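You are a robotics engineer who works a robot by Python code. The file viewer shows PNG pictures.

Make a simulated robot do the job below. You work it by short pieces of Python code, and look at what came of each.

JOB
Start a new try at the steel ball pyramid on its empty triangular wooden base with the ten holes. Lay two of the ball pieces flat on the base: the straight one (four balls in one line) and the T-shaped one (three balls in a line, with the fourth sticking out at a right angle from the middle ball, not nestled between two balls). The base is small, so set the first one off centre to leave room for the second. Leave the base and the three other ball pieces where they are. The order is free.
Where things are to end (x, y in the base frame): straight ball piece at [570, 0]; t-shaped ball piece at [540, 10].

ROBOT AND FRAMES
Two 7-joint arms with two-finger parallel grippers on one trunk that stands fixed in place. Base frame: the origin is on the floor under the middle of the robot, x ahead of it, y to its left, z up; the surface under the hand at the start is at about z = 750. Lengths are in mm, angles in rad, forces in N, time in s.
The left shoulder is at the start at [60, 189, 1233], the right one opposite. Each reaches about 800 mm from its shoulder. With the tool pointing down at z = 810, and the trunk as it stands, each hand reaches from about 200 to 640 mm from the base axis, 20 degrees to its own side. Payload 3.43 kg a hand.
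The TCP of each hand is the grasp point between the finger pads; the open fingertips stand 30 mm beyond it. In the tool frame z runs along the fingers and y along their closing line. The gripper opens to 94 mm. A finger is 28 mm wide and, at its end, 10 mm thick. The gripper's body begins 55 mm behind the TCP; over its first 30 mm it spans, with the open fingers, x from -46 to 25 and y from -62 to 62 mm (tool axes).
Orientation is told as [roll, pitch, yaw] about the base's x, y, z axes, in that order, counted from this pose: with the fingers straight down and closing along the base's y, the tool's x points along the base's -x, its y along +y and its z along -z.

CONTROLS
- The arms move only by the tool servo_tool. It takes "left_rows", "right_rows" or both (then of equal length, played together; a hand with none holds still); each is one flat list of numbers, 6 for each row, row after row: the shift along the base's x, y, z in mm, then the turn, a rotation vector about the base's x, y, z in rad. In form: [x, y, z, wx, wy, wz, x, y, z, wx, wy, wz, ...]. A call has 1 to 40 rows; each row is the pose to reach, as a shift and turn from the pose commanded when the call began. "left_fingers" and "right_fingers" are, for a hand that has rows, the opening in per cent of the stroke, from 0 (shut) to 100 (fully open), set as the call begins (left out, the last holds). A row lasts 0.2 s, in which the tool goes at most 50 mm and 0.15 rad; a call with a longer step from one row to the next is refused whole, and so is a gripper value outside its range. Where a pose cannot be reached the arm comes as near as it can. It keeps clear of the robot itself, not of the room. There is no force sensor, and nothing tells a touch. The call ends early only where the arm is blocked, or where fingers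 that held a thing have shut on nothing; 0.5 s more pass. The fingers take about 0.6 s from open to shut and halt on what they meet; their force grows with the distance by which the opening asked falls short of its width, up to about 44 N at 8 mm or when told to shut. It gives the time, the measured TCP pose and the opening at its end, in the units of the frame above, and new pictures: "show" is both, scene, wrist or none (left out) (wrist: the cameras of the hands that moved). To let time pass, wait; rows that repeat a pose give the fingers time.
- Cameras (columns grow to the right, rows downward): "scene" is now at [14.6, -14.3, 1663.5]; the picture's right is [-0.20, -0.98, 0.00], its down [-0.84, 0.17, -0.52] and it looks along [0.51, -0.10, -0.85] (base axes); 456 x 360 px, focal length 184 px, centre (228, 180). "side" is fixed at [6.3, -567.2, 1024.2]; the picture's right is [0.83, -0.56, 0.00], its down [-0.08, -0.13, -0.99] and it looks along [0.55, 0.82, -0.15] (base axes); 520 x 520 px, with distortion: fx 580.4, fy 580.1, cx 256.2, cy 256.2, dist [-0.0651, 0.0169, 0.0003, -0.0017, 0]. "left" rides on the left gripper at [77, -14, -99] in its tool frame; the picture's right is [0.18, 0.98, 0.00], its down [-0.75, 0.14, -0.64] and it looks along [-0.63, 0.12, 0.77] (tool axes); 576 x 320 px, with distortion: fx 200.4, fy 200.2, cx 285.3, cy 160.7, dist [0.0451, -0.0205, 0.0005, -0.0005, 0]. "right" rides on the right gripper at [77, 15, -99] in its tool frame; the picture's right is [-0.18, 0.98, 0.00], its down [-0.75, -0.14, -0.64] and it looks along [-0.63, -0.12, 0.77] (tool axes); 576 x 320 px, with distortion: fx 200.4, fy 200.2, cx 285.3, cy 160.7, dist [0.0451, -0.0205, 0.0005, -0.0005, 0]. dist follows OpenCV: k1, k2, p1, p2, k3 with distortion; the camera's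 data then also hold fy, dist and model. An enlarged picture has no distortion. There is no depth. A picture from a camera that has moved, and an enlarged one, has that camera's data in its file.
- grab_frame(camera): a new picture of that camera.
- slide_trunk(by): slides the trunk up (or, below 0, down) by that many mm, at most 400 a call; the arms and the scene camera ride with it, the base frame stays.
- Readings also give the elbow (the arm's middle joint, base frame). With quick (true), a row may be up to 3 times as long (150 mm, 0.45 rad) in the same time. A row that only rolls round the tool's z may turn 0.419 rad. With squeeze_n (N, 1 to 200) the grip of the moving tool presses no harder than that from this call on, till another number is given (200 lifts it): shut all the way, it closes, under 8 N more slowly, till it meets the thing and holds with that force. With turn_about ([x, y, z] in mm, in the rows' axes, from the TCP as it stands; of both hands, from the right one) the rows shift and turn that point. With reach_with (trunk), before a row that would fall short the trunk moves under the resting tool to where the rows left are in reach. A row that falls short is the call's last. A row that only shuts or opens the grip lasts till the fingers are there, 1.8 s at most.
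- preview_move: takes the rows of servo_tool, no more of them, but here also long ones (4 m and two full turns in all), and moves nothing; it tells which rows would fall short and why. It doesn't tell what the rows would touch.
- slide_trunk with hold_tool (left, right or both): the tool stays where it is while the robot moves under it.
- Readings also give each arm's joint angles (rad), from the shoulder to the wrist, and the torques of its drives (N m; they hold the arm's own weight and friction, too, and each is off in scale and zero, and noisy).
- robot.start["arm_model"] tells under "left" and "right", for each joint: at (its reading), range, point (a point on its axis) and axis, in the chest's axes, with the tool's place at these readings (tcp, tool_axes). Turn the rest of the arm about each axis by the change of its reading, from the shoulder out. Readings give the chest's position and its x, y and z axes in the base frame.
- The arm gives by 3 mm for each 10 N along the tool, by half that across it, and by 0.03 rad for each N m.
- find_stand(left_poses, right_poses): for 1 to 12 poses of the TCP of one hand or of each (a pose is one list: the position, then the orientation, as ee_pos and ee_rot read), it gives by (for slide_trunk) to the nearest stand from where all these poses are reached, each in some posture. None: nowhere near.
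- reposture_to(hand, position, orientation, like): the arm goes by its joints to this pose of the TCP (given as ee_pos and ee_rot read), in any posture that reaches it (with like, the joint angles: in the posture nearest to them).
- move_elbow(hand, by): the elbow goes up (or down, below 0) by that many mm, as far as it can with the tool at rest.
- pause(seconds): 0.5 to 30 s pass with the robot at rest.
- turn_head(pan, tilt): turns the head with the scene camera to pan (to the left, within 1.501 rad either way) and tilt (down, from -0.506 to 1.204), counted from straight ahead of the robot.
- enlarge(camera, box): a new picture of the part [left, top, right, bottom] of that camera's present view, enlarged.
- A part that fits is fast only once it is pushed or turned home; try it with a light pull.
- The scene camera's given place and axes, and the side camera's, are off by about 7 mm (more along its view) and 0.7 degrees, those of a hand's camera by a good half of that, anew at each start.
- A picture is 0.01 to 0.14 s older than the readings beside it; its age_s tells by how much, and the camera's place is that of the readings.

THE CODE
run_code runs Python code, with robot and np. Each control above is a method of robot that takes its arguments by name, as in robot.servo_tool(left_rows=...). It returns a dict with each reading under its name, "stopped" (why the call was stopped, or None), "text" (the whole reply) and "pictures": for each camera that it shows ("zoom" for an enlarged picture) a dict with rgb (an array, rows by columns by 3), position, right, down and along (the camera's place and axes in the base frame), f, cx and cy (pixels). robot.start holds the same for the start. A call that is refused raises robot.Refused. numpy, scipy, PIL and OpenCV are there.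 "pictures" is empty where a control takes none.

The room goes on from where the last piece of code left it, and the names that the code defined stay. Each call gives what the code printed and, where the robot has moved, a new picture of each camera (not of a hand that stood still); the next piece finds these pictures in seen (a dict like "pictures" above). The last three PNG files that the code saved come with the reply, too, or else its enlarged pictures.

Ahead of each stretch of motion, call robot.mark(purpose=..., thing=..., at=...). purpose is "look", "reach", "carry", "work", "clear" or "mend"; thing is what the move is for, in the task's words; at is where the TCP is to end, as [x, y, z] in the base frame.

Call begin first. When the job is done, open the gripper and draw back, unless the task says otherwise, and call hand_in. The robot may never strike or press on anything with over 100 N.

Request:
begin()

```text
The code runs in /workdir/runs/start0.
t: 0.0
left_ee_pos: [403.2, 234.9, 946.4]
left_ee_rot: [0.0, 0.002, -0.001]
left_width: 93.9
left_joint angles: [0.134, 0.548, 0.576, 1.759, 0.0, 0.258, -0.136]
left_joint torques: [-0.66, -11.14, -8.45, -0.99, 0.2, 0.2, 0.07]
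left_elbow: [299.2, 222.4, 1405.3]
right_ee_pos: [507.8, -184.9, 982.0]
right_ee_rot: [-0.001, 0.001, 0.0]
right_width: 93.9
right_joint angles: [-0.01, 0.777, 0.281, 1.496, 0.0, 0.586, 0.01]
right_joint torques: [-0.09, -14.68, -9.61, -2.7, 0.07, -0.04, 0.1]
right_elbow: [328.6, -185.1, 1396.4]
trunk travel left (down, up): [-805.0, 185.0]
chest position: [2.5, 0.2, 1231.9]
chest axes: [[1.0, -0.0002, -0.0021], [0.0002, 1.0, -0.0002], [0.0021, 0.0002, 1.0]]
head pan, tilt: [-0.202, 1.021]
at 0 s; pictures: scene, right, left, side
```

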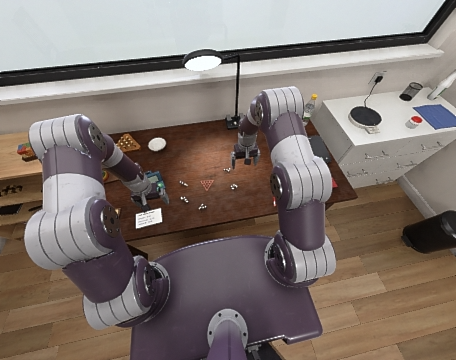

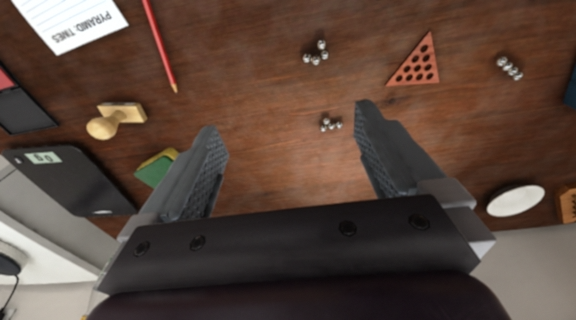

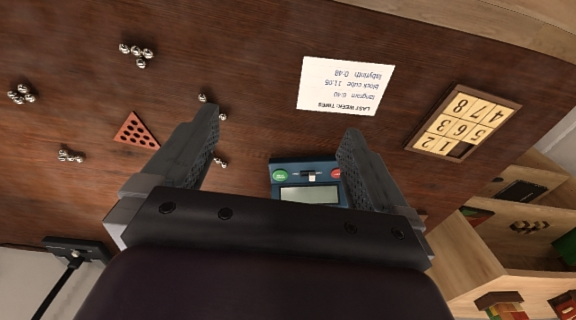

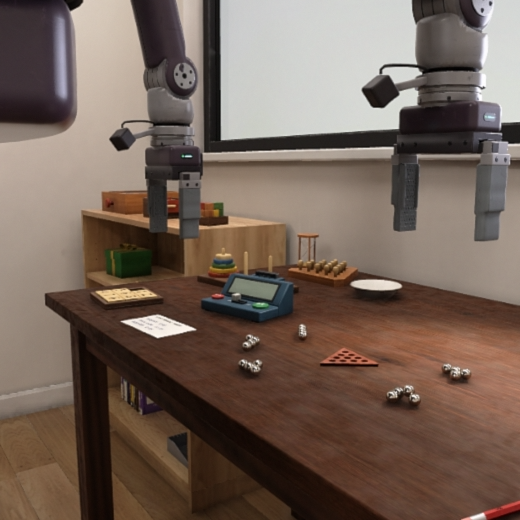

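```python
print(robot.start.keys())
print(robot.start['arm_model'])
for k,v in robot.start['pictures'].items():
    print(k,{a:b for a,b in v.items() if a!='rgb'})
r1=robot.enlarge(camera='scene',box=[170,155,250,218])
r2=robot.enlarge(camera='side',box=[225,300,395,400])
r3=robot.enlarge(camera='side',box=[370,330,490,420])
for r in (r1,r2,r3):
    print(r['text']); print({a:(b if a!='rgb' else b.shape) for a,b in r['pictures']['zoom'].items()})
```

```text
dict_keys(['stopped', 'text', 't', 'left_ee_pos', 'left_ee_rot', 'left_width', 'left_joint angles', 'left_joint torques', 'left_elbow', 'right_ee_pos', 'right_ee_rot', 'right_width', 'right_joint angles', 'right_joint torques', 'right_elbow', 'trunk travel left (down, up)', 'chest position', 'chest axes', 'head pan, tilt', 'pictures', 'arm_model'])
{'left': {'at': [0.13474, 0.54734, 0.57544, 1.75964, 0.00052, 0.25813, -0.13561], 'range': [[-2.25147, 2.25147], [-0.31416, 2.70526], [-0.45379, 1.65806], [0.03491, 2.56563], [-2.86234, 2.86234], [-2.00713, 0.95993], [-3.00197, 3.00197]], 'point': [[57.6, 188.6, -99.4], [57.4, 188.6, 0.6], [139.0, 199.7, 136.3], [295.6, 221.0, 174.2], [350.9, 228.5, 99.5], [398.0, 234.8, -78.2], [398.3, 234.8, -148.2]], 'axis': [[-0.0021, -0.0002, 1.0], [-0.1344, 0.9909, -0.0001], [-0.1344, 0.9909, -0.0001], [-0.1344, 0.9909, -0.0001], [-0.256, -0.0346, 0.9661], [-0.1349, 0.9909, -0.0002], [-0.0032, -0.0002, 1.0]], 'slides': [False, False, False, False, False, False, False], 'tcp': [398.7, 234.9, -283.2], 'tool_axes': [[-1.0, 0.0003, -0.0032], [0.0003, 1.0, 0.0002], [0.0032, 0.0002, -1.0]]}, 'right': {'at': [-0.00977, 0.7765, 0.28117, 1.49592, -0.00017, 0.58713, 0.00995], 'range': [[-2.25147, 2.25147], [-0.31416, 2.70526], [-0.45379, 1.65806], [0.03491, 2.56563], [-2.86234, 2.86234], [-2.00713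, 0.95993], [-3.00197, 3.00197]], 'point': [[57.6, -189.0, -99.5], [57.4, -189.0, 0.5], [168.4, -188.0, 114.0], [323.6, -186.5, 162.1], [400.6, -185.7, 109.5], [503.0, -184.7, -43.4], [503.2, -184.7, -113.4]], 'axis': [[0.0021, 0.0002, -1.0], [-0.0097, 1.0, 0.0001], [-0.0097, 1.0, 0.0001], [-0.0097, 1.0, 0.0001], [0.5565, 0.0055, -0.8308], [-0.0098, 1.0, 0.0001], [0.0032, 0.0001, -1.0]], 'slides': [False, False, False, False, False, False, False], 'tcp': [503.6, -184.7, -248.4], 'tool_axes': [[-1.0, 0.0002, -0.0032], [0.0002, 1.0, 0.0001], [0.0032, 0.0001, -1.0]]}}
scene {'position': array([  14.6,  -14.3, 1663.5]), 'right': array([-2.007e-01, -9.796e-01,  6.000e-04]), 'down': array([-0.8368,  0.1712, -0.5201]), 'along': array([ 0.5094, -0.1049, -0.8541]), 'f': 183.6, 'cx': 228.0, 'cy': 180.0, 'age_s': 0.046}
right {'position': array([ 432. , -170.1, 1082.1]), 'right': array([ 0.1834,  0.983 , -0.0012]), 'down': array([ 0.7554, -0.1401,  0.64  ]), 'along': array([ 0.629 , -0.1183, -0.7683]), 'f': 200.4, 'cx': 285.3, 'cy': 160.7, 'fy': 200.2, 'dist': array([ 0.0451, -0.0205,  0.0005, -0.0005,  0.    ]), 'model': 'radial', 'age_s': 0.028}
left {'position': array([ 325.1,  220.2, 1047.3]), 'right': array([-0.184 ,  0.9829,  0.0023]), 'down': array([0.7549, 0.1398, 0.6407]), 'along': array([ 0.6294,  0.1197, -0.7677]), 'f': 200.4, 'cx': 285.3, 'cy': 160.7, 'fy': 200.2, 'dist': array([ 0.0451, -0.0205,  0.0005, -0.0005,  0.    ]), 'model': 'radial', 'age_s': 0.018}
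side {'position': array([   6.3, -567.2, 1024.2]), 'right': array([ 0.8279, -0.5609,  0.    ]), 'down': array([-0.0848, -0.1251, -0.9885]), 'along': array([ 0.5545,  0.8184, -0.1511]), 'f': 580.4, 'cx': 256.2, 'cy': 256.2, 'fy': 580.1, 'dist': array([-0.0651,  0.0169,  0.0003, -0.0017,  0.    ]), 'model': 'radial', 'age_s': 0.105}
5.70 times; it has an f, cx and cy of its own
{'position': array([  14.6,  -14.3, 1663.5]), 'right': array([-2.007e-01, -9.796e-01,  6.000e-04]), 'down': array([-0.8368,  0.1712, -0.5201]), 'along': array([ 0.5094, -0.1049, -0.8541]), 'f': 1046.5, 'cx': 330.6, 'cy': 142.9, 'age_s': 0.046, 'rgb': (360, 456, 3)}
3.04 times; it has an f, cx and cy of its own
{'position': array([   6.3, -567.2, 1024.2]), 'right': array([ 0.8279, -0.5609,  0.    ]), 'down': array([-0.0848, -0.1251, -0.9885]), 'along': array([ 0.5545,  0.8184, -0.1511]), 'f': 1761.7, 'cx': 94.8, 'cy': -26.7, 'age_s': 0.105, 'rgb': (520, 520, 3)}
4.20 times; it has an f, cx and cy of its own
{'position': array([   6.3, -567.2, 1024.2]), 'right': array([ 0.8279, -0.5609,  0.    ]), 'down': array([-0.0848, -0.1251, -0.9885]), 'along': array([ 0.5545,  0.8184, -0.1511]), 'f': 2440.5, 'cx': -480.7, 'cy': -246.2, 'age_s': 0.105, 'rgb': (520, 520, 3)}
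at 0 s; pictures: 002_zoom.png, 003_zoom.png, 004_zoom.png
```

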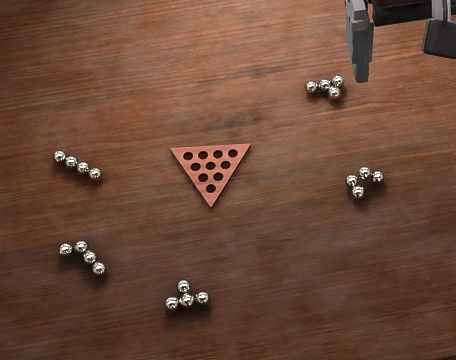

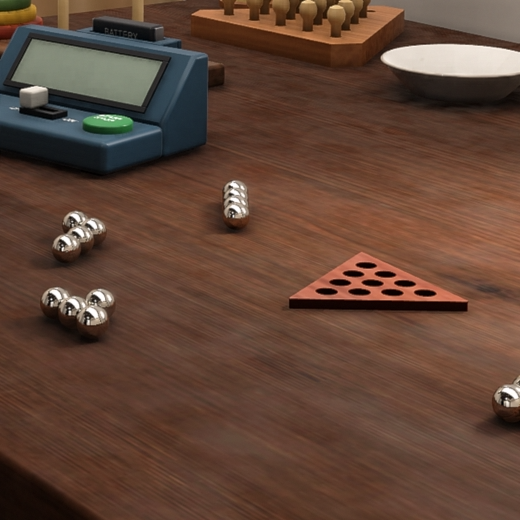

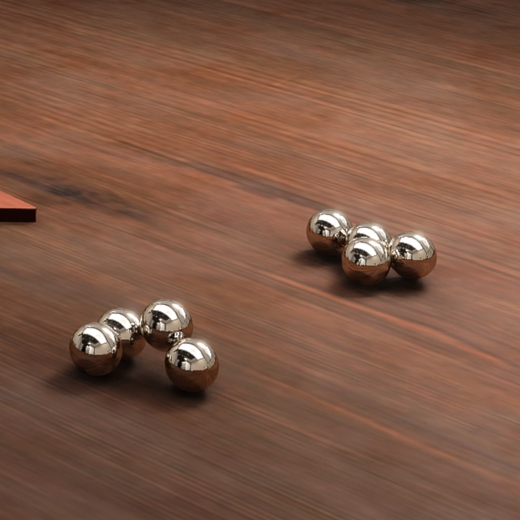

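```python
from PIL import Image
import cv2
def Z(cam,box):
    return robot.enlarge(camera=cam,box=box)['pictures']['zoom']
def save(p,name,s=2):
    im=Image.fromarray(p['rgb'] if isinstance(p,dict) else p); im=im.resize((int(im.width*s),int(im.height*s)),Image.BICUBIC); im.save(name)
S={}
S['sb']=Z('scene',[188,170,226,200]);save(S['sb'],'a.png')
S['st']=Z('scene',[184,191,222,221]);save(S['st'],'b.png')
S['ss']=Z('scene',[165,176,203,206]);save(S['ss'],'c.png')
for k,v in S.items(): print(k,v['f'],v['cx'],v['cy'],v['rgb'].shape)
```

```text
sb 2203.1 480.0 120.0 (360, 456, 3)
st 2203.1 528.0 -132.0 (360, 456, 3)
ss 2203.1 756.0 48.0 (360, 456, 3)
at 0 s; pictures: a.png, b.png, c.png
```

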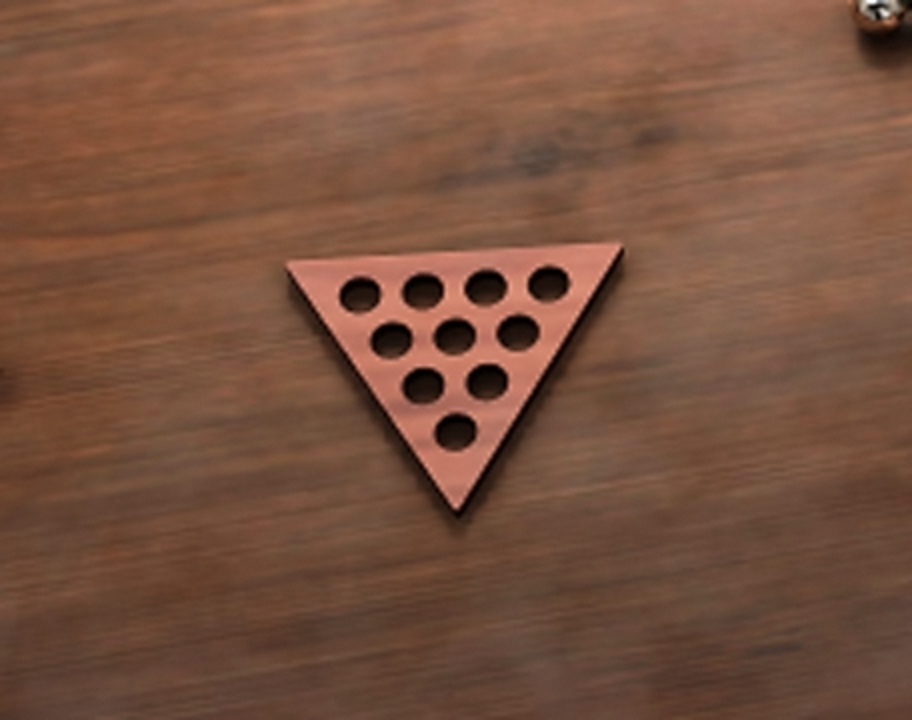

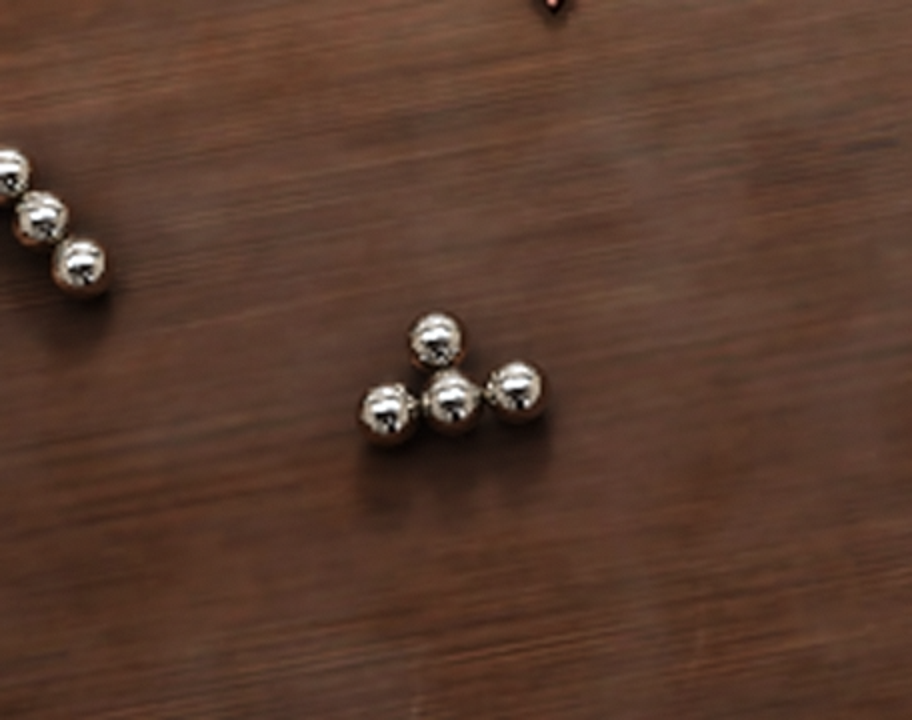

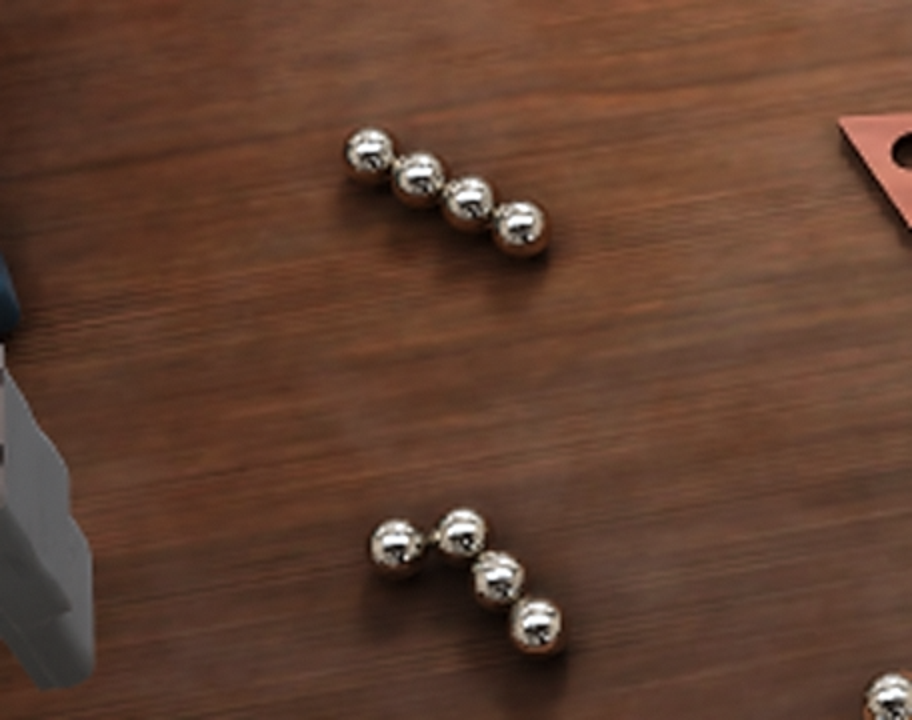

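```python
S['rb']=Z('right',[365,25,473,93]);save(S['rb'],'a.png')
S['lb']=Z('left',[95,100,203,160]);save(S['lb'],'b.png')
S['lt']=Z('left',[85,25,193,85]);save(S['lt'],'c.png')
S['rs']=Z('right',[455,40,563,100]);
for k,v in S.items(): print(k,v['f'],v['cx'],v['cy'],v['rgb'].shape)
def ray(p,u,v):
    d=p['along']+p['right']*(u-p['cx'])/p['f']+p['down']*(v-p['cy'])/p.get('fy',p['f'])
    return d/np.linalg.norm(d)
def hit(p,u,v,z,s=1):
    d=ray(p,u/s,v/s); return p['position']+d*(z-p['position'][2])/d[2]
hs=[(359,295),(423,291),(486,287),(549,284),(391,340),(454,336),(518,332),(423,385),(487,382),(455,431)]
for h in hs+[(286,262),(623,243),(456,512)]: print(h,hit(S['sb'],*h,755,2).round(1))
for h in [(387,414),(452,402),(518,391),(436,340)]: print(h,hit(S['st'],*h,757,2).round(1))
for h in [(370,154),(419,179),(469,204),(521,229)]: print(h,hit(S['ss'],*h,757,2).round(1))
```

```text
sb 2203.1 480.0 120.0 (360, 456, 3)
st 2203.1 528.0 -132.0 (360, 456, 3)
ss 2203.1 756.0 48.0 (360, 456, 3)
rb 955.4 -336.7 636.1 (320, 576, 3)
lb 1077.8 1006.1 323.7 (320, 576, 3)
lt 1084.2 1061.6 720.5 (320, 576, 3)
rs 1011.0 -837.4 617.9 (320, 576, 3)
(359, 295) [570.2  18.3 755. ]
(423, 291) [568.2   3.1 755. ]
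(486, 287) [566.3 -11.9 755. ]
(549, 284) [564.1 -26.8 755. ]
(391, 340) [556.3  12.4 755. ]
(454, 336) [554.4  -2.4 755. ]
(518, 332) [552.4 -17.5 755. ]
(423, 385) [542.5   6.7 755. ]
(487, 382) [540.3  -8.3 755. ]
(455, 431) [528.7   1.  755. ]
(286, 262) [582.9  34.3 755. ]
(623, 243) [571.9 -46.  755. ]
(456, 512) [507.4   3.9 755. ]
(387, 414) [413.5  53.8 757. ]
(452, 402) [413.5  39.4 757. ]
(518, 391) [413.1  24.8 757. ]
(436, 340) [428.9  41.  757. ]
(370, 154) [594.  144.9 757. ]
(419, 179) [584.7 134.  757. ]
(469, 204) [575.4 122.9 757. ]
(521, 229) [566.1 111.4 757. ]
at 0 s; pictures: a.png, b.png, c.png
```

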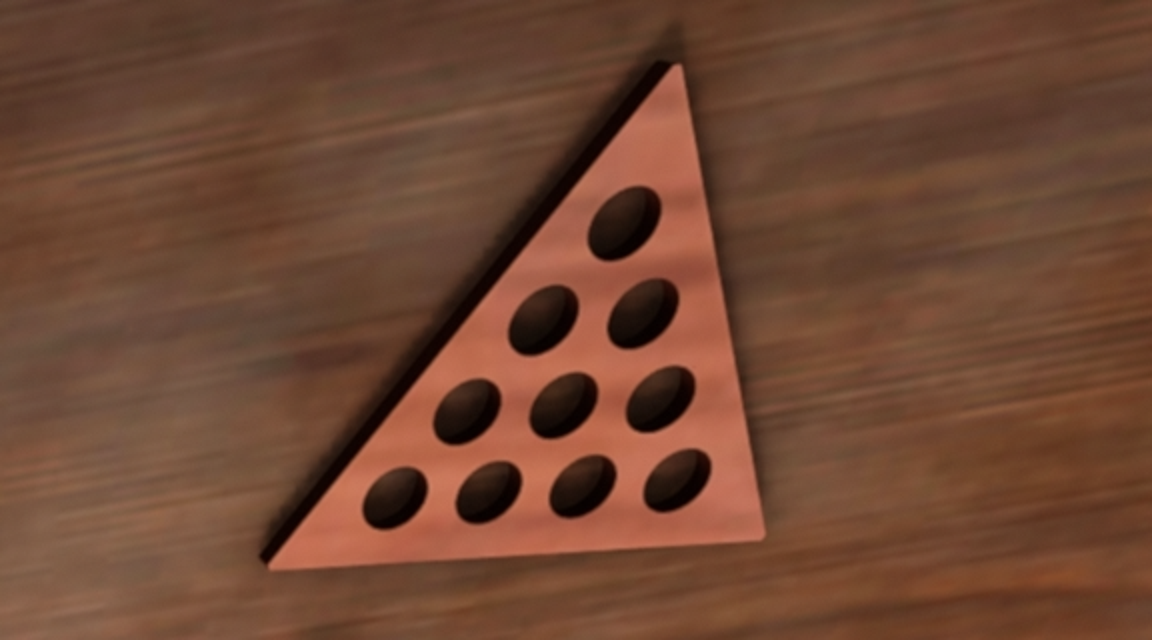

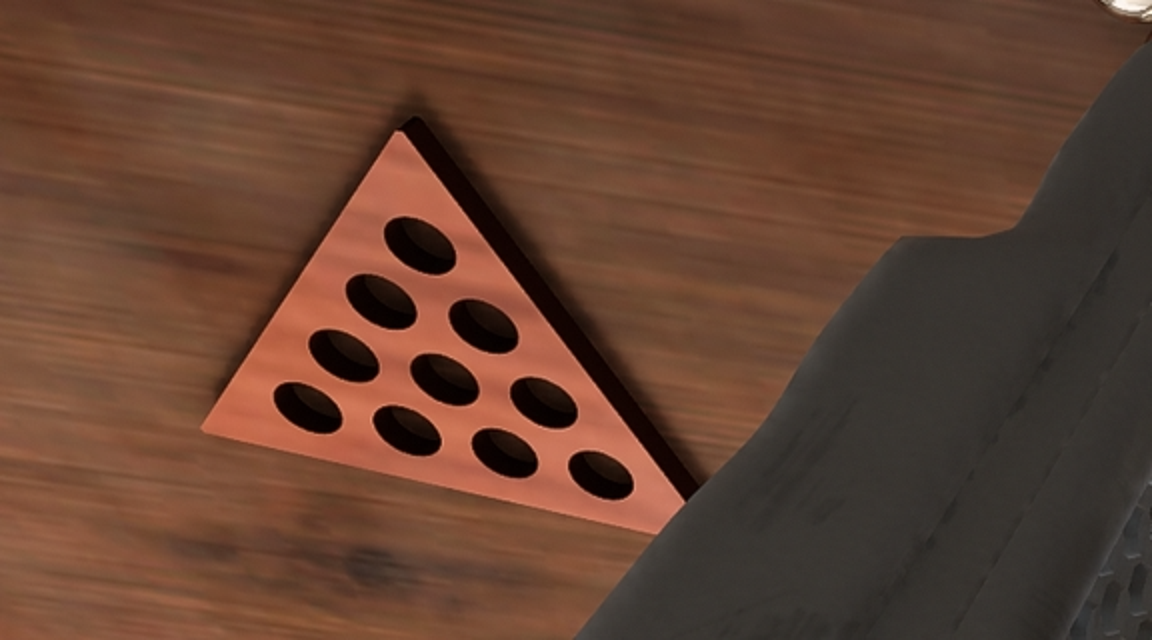

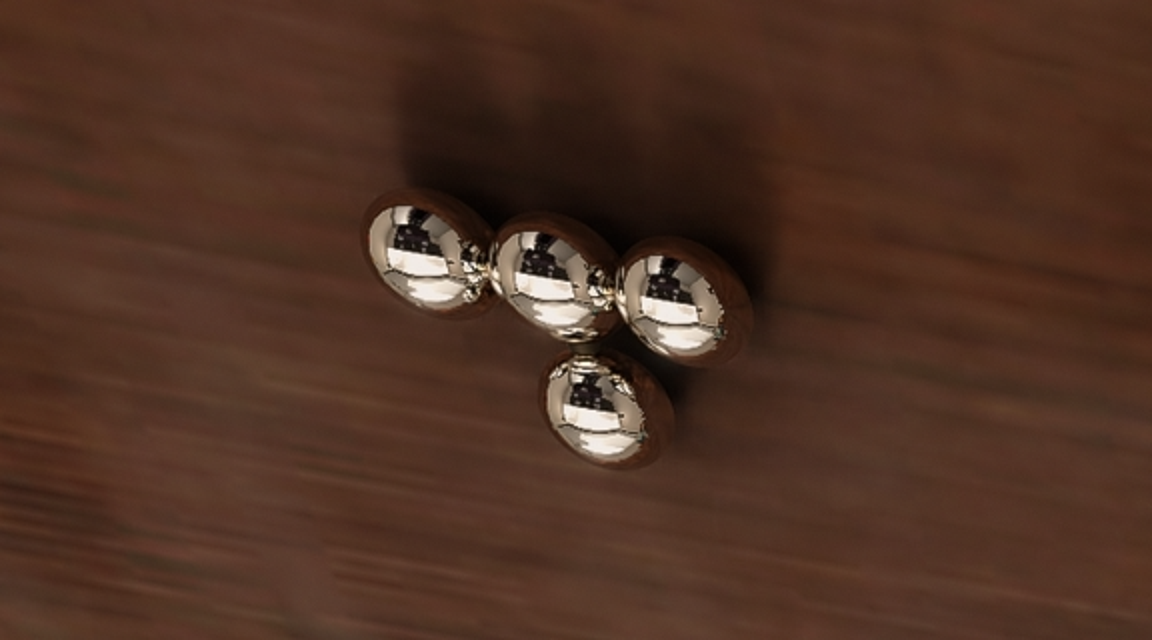

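```python
from scipy import ndimage as ndi
from scipy.optimize import least_squares
from scipy.spatial.transform import Rotation as R
def holes(p,seeds,s=2,thr=None):
    r=p['rgb'][...,0].astype(float)
    r=cv2.resize(r,None,fx=4,fy=4,interpolation=cv2.INTER_CUBIC)
    out=[]
    c=np.mean(seeds,0)/s*4
    for (u,v) in seeds:
        x,y=int(u/s*4),int(v/s*4)
        t=thr or 105
        lab,n=ndi.label(r<t)
        m=lab==lab[y,x]
        yy,xx=np.nonzero(m)
        out.append(((xx.mean()+.5)/4,(yy.mean()+.5)/4,m.sum()/16))
    return np.array(out)
H={}
H['sb']=holes(S['sb'],hs)
H['rb']=holes(S['rb'],[(677,480),(582,486),(488,492),(394,498),(660,399),(563,405),(467,411),(643,313),(543,319),(624,222)])
H['lb']=holes(S['lb'],[(600,475),(504,452),(407,430),(308,407),(544,402),(445,379),(343,355),(483,325),(381,301),(420,245)])
for k in H:
    print(k,H[k][:,2].round())
    P=np.array([hit(S[k],u,v,755) for u,v,_ in H[k]]); print(P[:,:2].round(1).tolist(),P.mean(0))
def tri(rays):
    A=np.zeros((3,3));b=np.zeros(3)
    for o,d in rays:
        M=np.eye(3)-np.outer(d,d);A+=M;b+=M@o
    x=np.linalg.solve(A,b)
    return x,[round(float(np.linalg.norm(np.cross(x-o,d))),2) for o,d in rays]
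for i in range(10):
    print(tri([(S[k]['position'],ray(S[k],*H[k][i,:2])) for k in ('rb','lb')]))
S['db']=Z('side',[305,315,392,402]);save(S['db'],'a.png')
S['dt']=Z('side',[228,305,315,392]);save(S['dt'],'b.png')
save(S['rs'],'c.png')
```

```text
sb [288. 289. 289. 284. 296. 295. 296. 309. 304. 314.]
[[570.2, 18.0], [568.2, 3.1], [566.2, -11.8], [564.2, -26.7], [556.2, 12.3], [554.2, -2.6], [552.2, -17.5], [542.2, 6.6], [540.3, -8.3], [528.4, 0.9]] [554.22888978  -2.60366346 755.        ]
rb [753. 756. 744. 733. 822. 814. 810. 909. 896. 986.]
[[573.1, 30.6], [571.2, 15.5], [569.4, 0.4], [567.5, -14.8], [559.0, 24.7], [557.2, 9.5], [555.4, -5.6], [545.0, 18.7], [543.2, 3.6], [531.0, 12.8]] [557.18807699   9.55259299 755.        ]
lb [569. 585. 599. 609. 617. 632. 651. 679. 694. 735.]
[[570.9, 29.6], [569.0, 15.1], [567.2, 0.7], [565.4, -13.8], [557.4, 23.8], [555.6, 9.4], [553.8, -5.1], [543.9, 18.0], [542.1, 3.6], [530.5, 12.3]] [555.59445439   9.36130401 755.        ]
(array([571.79906134,  29.78845506, 755.41486407]), [1.04, 1.04])
(array([570.26465995,  15.01694268, 754.94389524]), [0.94, 0.94])
(array([5.68712435e+02, 1.98189431e-01, 7.54474121e+02]), [0.85, 0.85])
(array([567.14510871, -14.65319765, 753.99114059]), [0.75, 0.75])
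(array([558.06637753,  24.03078699, 755.3819918 ]), [0.79, 0.79])
(array([556.52133118,   9.23213024, 754.89327285]), [0.69, 0.69])
(array([554.96098916,  -5.58733048, 754.42142245]), [0.6, 0.6])
(array([544.32405748,  18.26279223, 755.34273428]), [0.54, 0.54])
(array([542.7635658 ,   3.45381891, 754.85938674]), [0.43, 0.43])
(array([530.66003326,  12.46298197, 755.3011249 ]), [0.28, 0.28])
at 0 s; pictures: a.png, b.png, c.png
```

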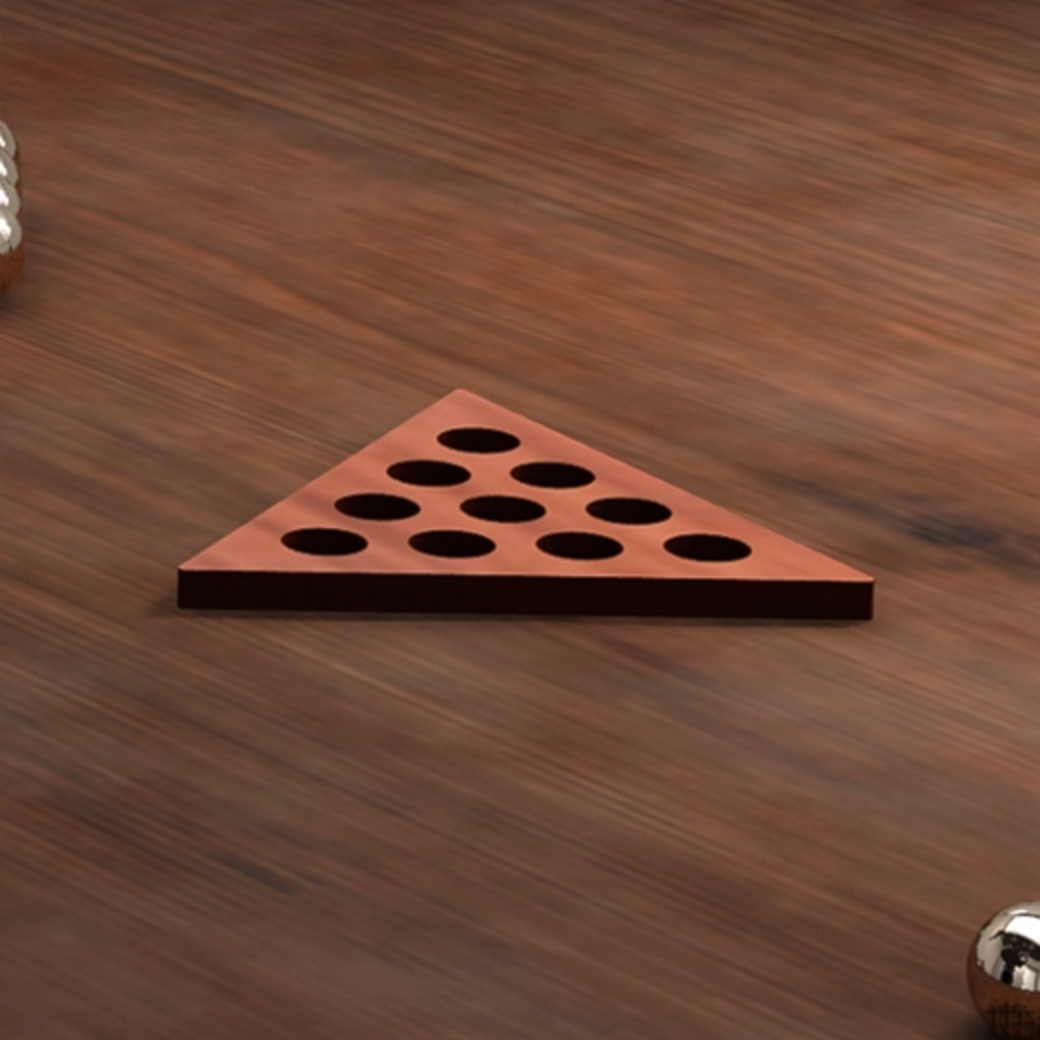

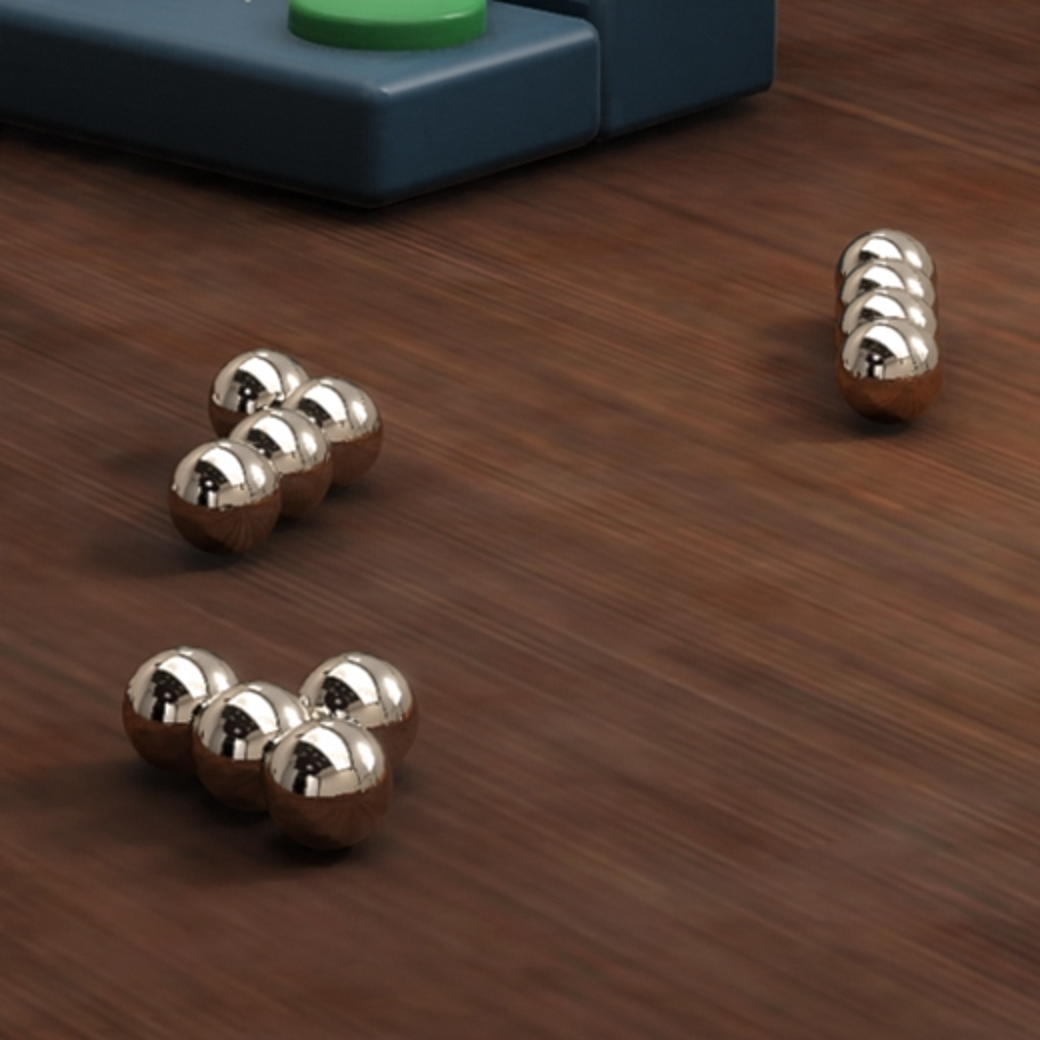

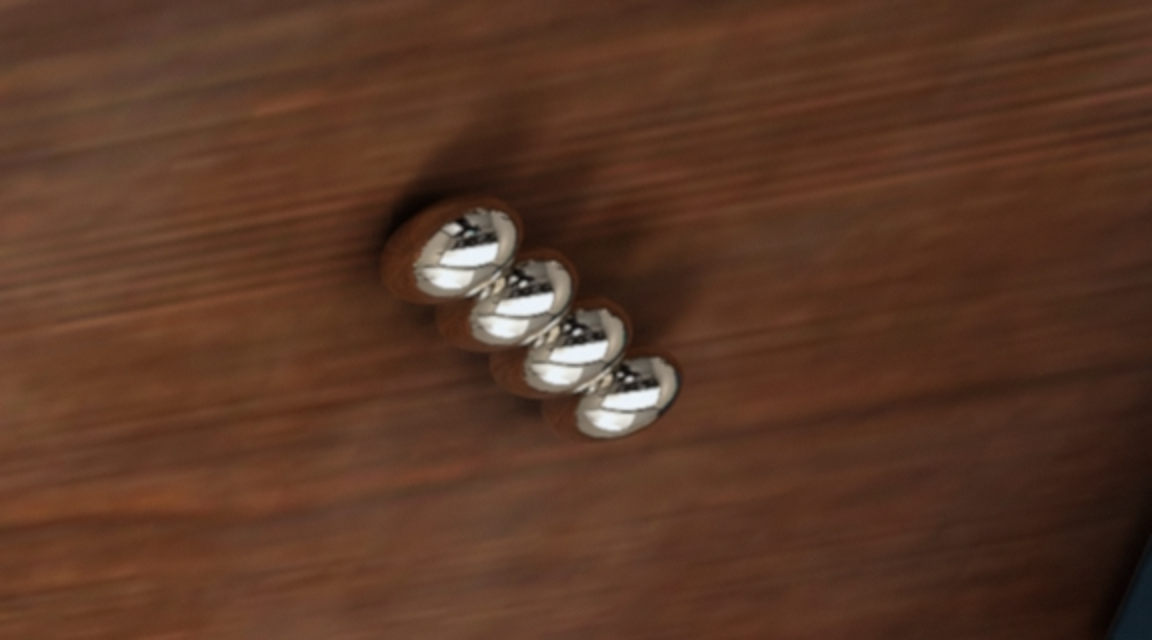

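```python
S['dfl']=Z('side',[130,160,217,247]);save(S['dfl'],'a.png')
S['dfr']=Z('side',[385,125,515,255]);save(S['dfr'],'b.png')
S['lf']=Z('left',[130,70,430,237]);save(S['lf'],'c.png')
def proj(p,X):
    X=np.atleast_2d(X)-p['position']
    z=X@p['along']
    return np.c_[p['cx']+p['f']*(X@p['right'])/z,p['cy']+p.get('fy',p['f'])*(X@p['down'])/z]
for k,h in (('dfl','left'),('dfr','right'),('lf','left')):
    t=np.array(robot.start[h+'_ee_pos'])
    print(k,[ (2*proj(S[k],t+[x,y,-30])[0]).round().tolist() for y in (-47,47) for x in (-14,14)])
```

```text
dfl [[637.0, 983.0], [838.0, 967.0], [315.0, 909.0], [506.0, 895.0]]
dfr [[742.0, 945.0], [877.0, 929.0], [155.0, 874.0], [288.0, 861.0]]
lf [[347.0, 122.0], [350.0, 253.0], [848.0, 207.0], [797.0, 321.0]]
at 0 s; pictures: a.png, b.png, c.png
```

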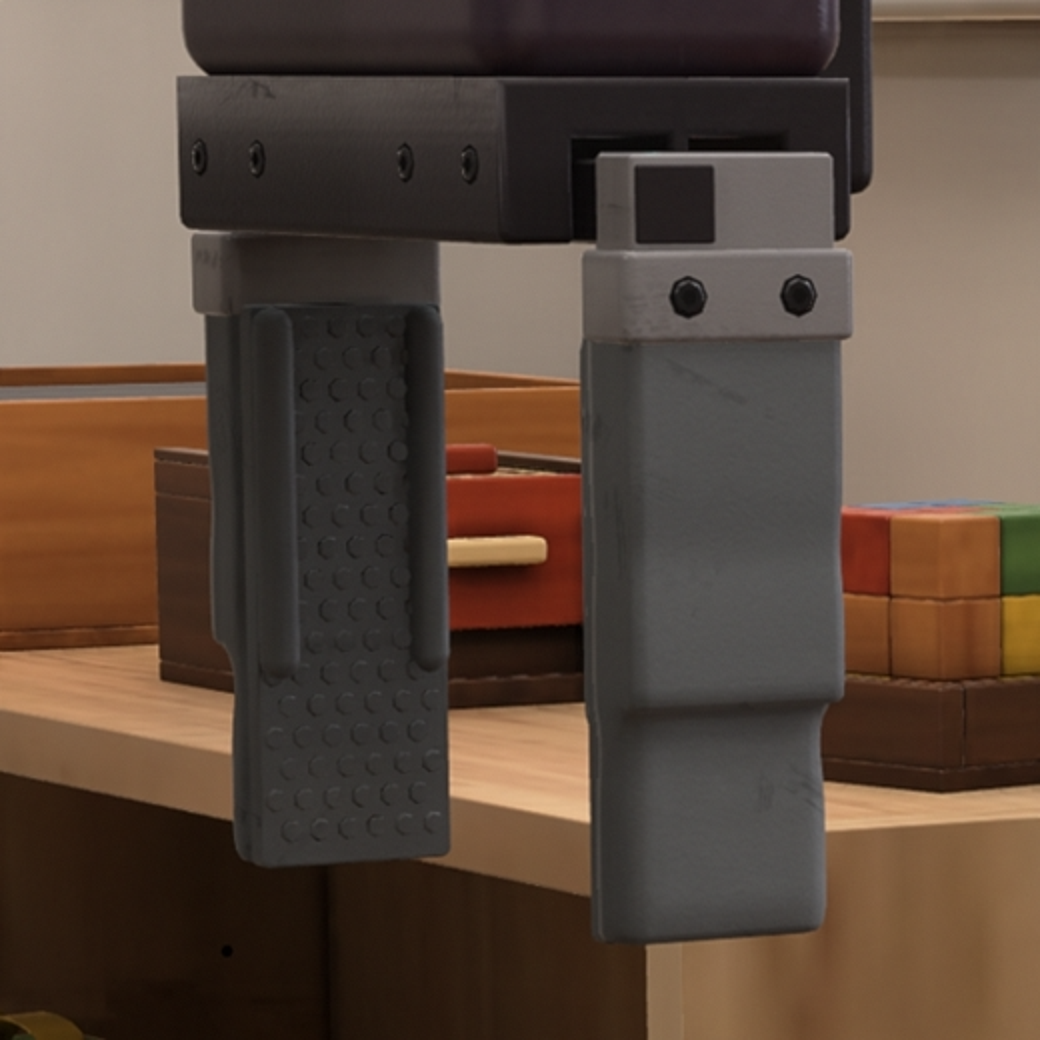

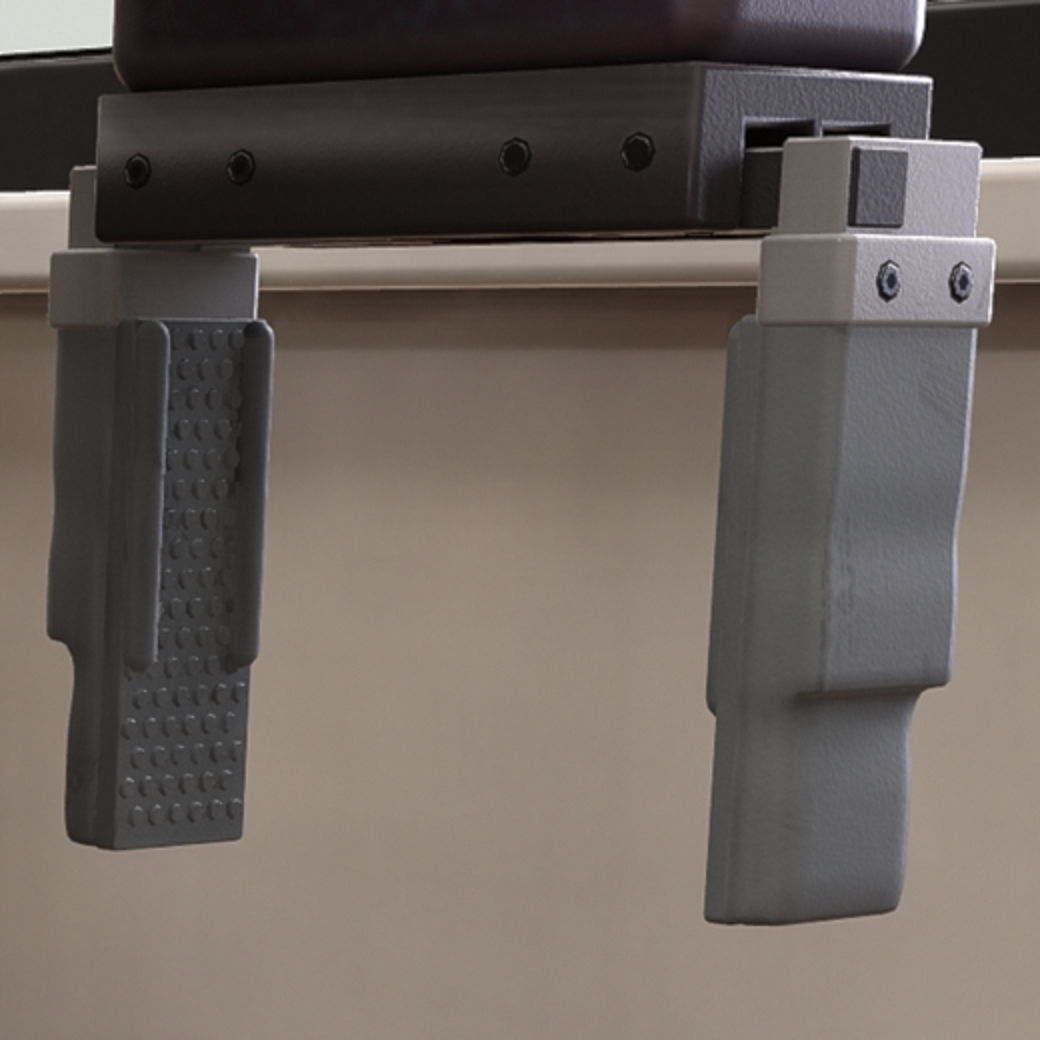

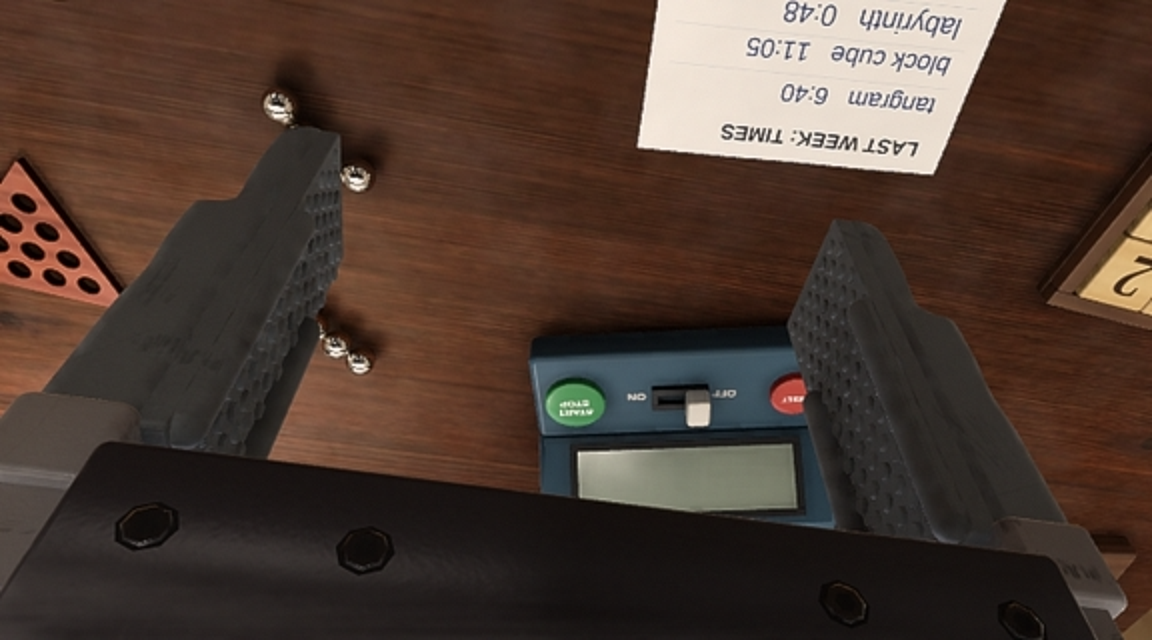

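```python
def basis(d):
    a=np.cross(d,[0,0,1.]);a/=np.linalg.norm(a);return a,np.cross(d,a)
TH=np.linspace(0,2*np.pi,120,endpoint=False)
def cone(p,d,ang):
    a,b=basis(d)
    D=np.cos(ang)*d+np.sin(ang)*(np.outer(np.cos(TH),a)+np.outer(np.sin(TH),b))
    return proj(p,p['position']+D*100)
def logim(p):
    if 'log' not in p: p['log']=np.log(ndi.gaussian_filter(p['rgb'].astype(float),(0.6,0.6,0))+8)
    return p['log']
def samp(p,uv):
    L=logim(p);return np.stack([ndi.map_coordinates(L[...,c],[uv[:,1]-.5,uv[:,0]-.5],order=1,mode='nearest') for c in range(3)],1)
def score(p,d,ang,cap=0.25):
    e=0.9/p['f']*float(d@p['along'])
    g=samp(p,cone(p,d,ang+e))-samp(p,cone(p,d,ang-e))
    m=np.abs(g.mean(1))+2*np.abs(g[:,0]-g[:,2])
    return (m/(m+cap)).mean()
def fitball(p,u,v,s=2,z=757,rad=6.4,free=True,rng=3,dist=None):
    dist=dist or np.linalg.norm(hit(p,u,v,z,s)-p['position'])
    u/=s;v/=s;best=(-1,)
    for du in np.arange(-rng,rng+.1,1.):
        for dv in np.arange(-rng,rng+.1,1.):
            for r in (np.arange(rad-.3,rad+.31,.15) if free else [rad]):
                sc=score(p,ray(p,u+du,v+dv),np.arcsin(r/dist))
                if sc>best[0]:best=(sc,u+du,v+dv,r)
    from scipy.optimize import minimize
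    f=lambda x:-score(p,ray(p,x[0],x[1]),np.arcsin((x[2]/5 if free else rad)/dist))
    x0=np.array([best[1],best[2],best[3]*5])
    o=minimize(f,x0,method='Nelder-Mead',options=dict(initial_simplex=np.vstack([x0,x0+.5*np.eye(3)])))
    return np.array([o.x[0],o.x[1],o.x[2]/5 if free else rad,dist,-o.fun])
def draw(p,curves,s=2):
    im=cv2.resize(p['rgb'],None,fx=s,fy=s,interpolation=cv2.INTER_CUBIC).copy()
    for c in curves:
        for q in c[::3]:
            if np.all(np.abs(q)<5000): cv2.circle(im,(int(q[0]*s),int(q[1]*s)),1,(0,255,0),-1)
    return im
B={}
seeds={'lt':[(683,301),(555,277),(430,253),(607,409)],'st':[(387,416),(452,404),(518,393),(436,342)],
'dt':[(183,708),(255,746),(328,784),(358,714)],'ss':[(370,156),(419,181),(469,206),(521,231)],'rs':[(613,396),(561,349),(507,300),(451,250)]}
ims={}
for k in seeds:
    B[k]=np.array([fitball(S[k],*q) for q in seeds[k]]);print(k);print(B[k].round(2))
    print([hit(S[k],b[0],b[1],757)[:2].round(1).tolist() for b in B[k]])
    ims[k]=draw(S[k],[cone(S[k],ray(S[k],b[0],b[1]),np.arcsin(b[2]/b[3])) for b in B[k]])
B['ds']=np.array([fitball(S['dt'],*q) for q in [(886,279),(887,308),(888,339),(889,370)]]);print(B['ds'].round(2))
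save(ims['lt'],'a.png',1);save(ims['dt'],'b.png',1);save(ims['rs'],'c.png',1)
H['db']=holes(S['db'],[(479,440),(552,475),(628,510),(707,547),(428,472),(502,508),(579,545),(377,506),(452,543),(324,541)]);print(H['db'].round(1))
```

```text
lt
[[341.29 150.19   6.81 343.94   0.63]
 [279.69 138.36   6.71 350.9    0.68]
 [214.9  124.27   6.3  358.01   0.67]
 [305.81 205.79   6.58 353.91   0.7 ]]
[[418.1, 61.0], [418.1, 47.0], [417.7, 32.6], [433.1, 49.3]]
st
[[1.9502e+02 2.0492e+02 5.9000e+00 9.9254e+02 7.8000e-01]
 [2.2469e+02 1.9810e+02 5.9600e+00 9.9164e+02 7.7000e-01]
 [2.5679e+02 1.9502e+02 5.9800e+00 9.9082e+02 7.5000e-01]
 [2.1968e+02 1.6866e+02 5.9800e+00 9.9801e+02 7.4000e-01]]
[[414.4, 53.0], [414.9, 39.8], [413.6, 25.7], [429.3, 40.1]]
dt
[[9.0580e+01 3.5470e+02 6.8200e+00 8.0955e+02 6.1000e-01]
 [1.2442e+02 3.7247e+02 6.8300e+00 7.9729e+02 5.7000e-01]
 [1.6407e+02 3.9541e+02 6.6700e+00 7.8552e+02 5.3000e-01]
 [1.7774e+02 3.5515e+02 6.5400e+00 8.0742e+02 6.1000e-01]]
[[419.7, 74.9], [419.6, 60.5], [418.7, 43.0], [436.2, 63.4]]
ss
[[1.86310e+02 7.70300e+01 5.90000e+00 1.08728e+03 7.40000e-01]
 [2.09230e+02 8.97200e+01 6.51000e+00 1.08081e+03 7.50000e-01]
 [2.33650e+02 1.02100e+02 6.49000e+00 1.07447e+03 7.50000e-01]
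 [2.58110e+02 1.13560e+02 6.22000e+00 1.06824e+03 7.20000e-01]]
[[593.9, 144.3], [584.6, 134.1], [575.5, 123.3], [566.9, 112.4]]
rs
[[311.86 198.13   5.62 491.67   0.7 ]
 [283.24 174.13   5.89 480.98   0.64]
 [260.51 151.96   5.63 470.4    0.71]
 [223.29 126.04   6.8  460.06   0.62]]
[[596.5, 161.9], [586.9, 149.5], [578.6, 139.5], [568.5, 125.0]]
[[4.4369e+02 1.3591e+02 6.1600e+00 9.8467e+02 6.4000e-01]
 [4.4494e+02 1.5372e+02 6.8600e+00 9.7048e+02 5.8000e-01]
 [4.4463e+02 1.6783e+02 6.5900e+00 9.5579e+02 6.4000e-01]
 [4.4441e+02 1.8480e+02 7.2300e+00 9.4157e+02 6.7000e-01]]
[[239.5 220.4 398.4]
 [276.5 237.7 423.4]
 [314.5 255.6 441.9]
 [353.8 274.1 459.2]
 [214.5 236.7 424.9]
 [251.6 254.6 443.3]
 [289.9 273.1 464.8]
 [188.6 253.6 448.8]
 [226.  272.1 467.7]
 [162.4 271.  465.2]]
at 0 s; pictures: a.png, b.png, c.png
```

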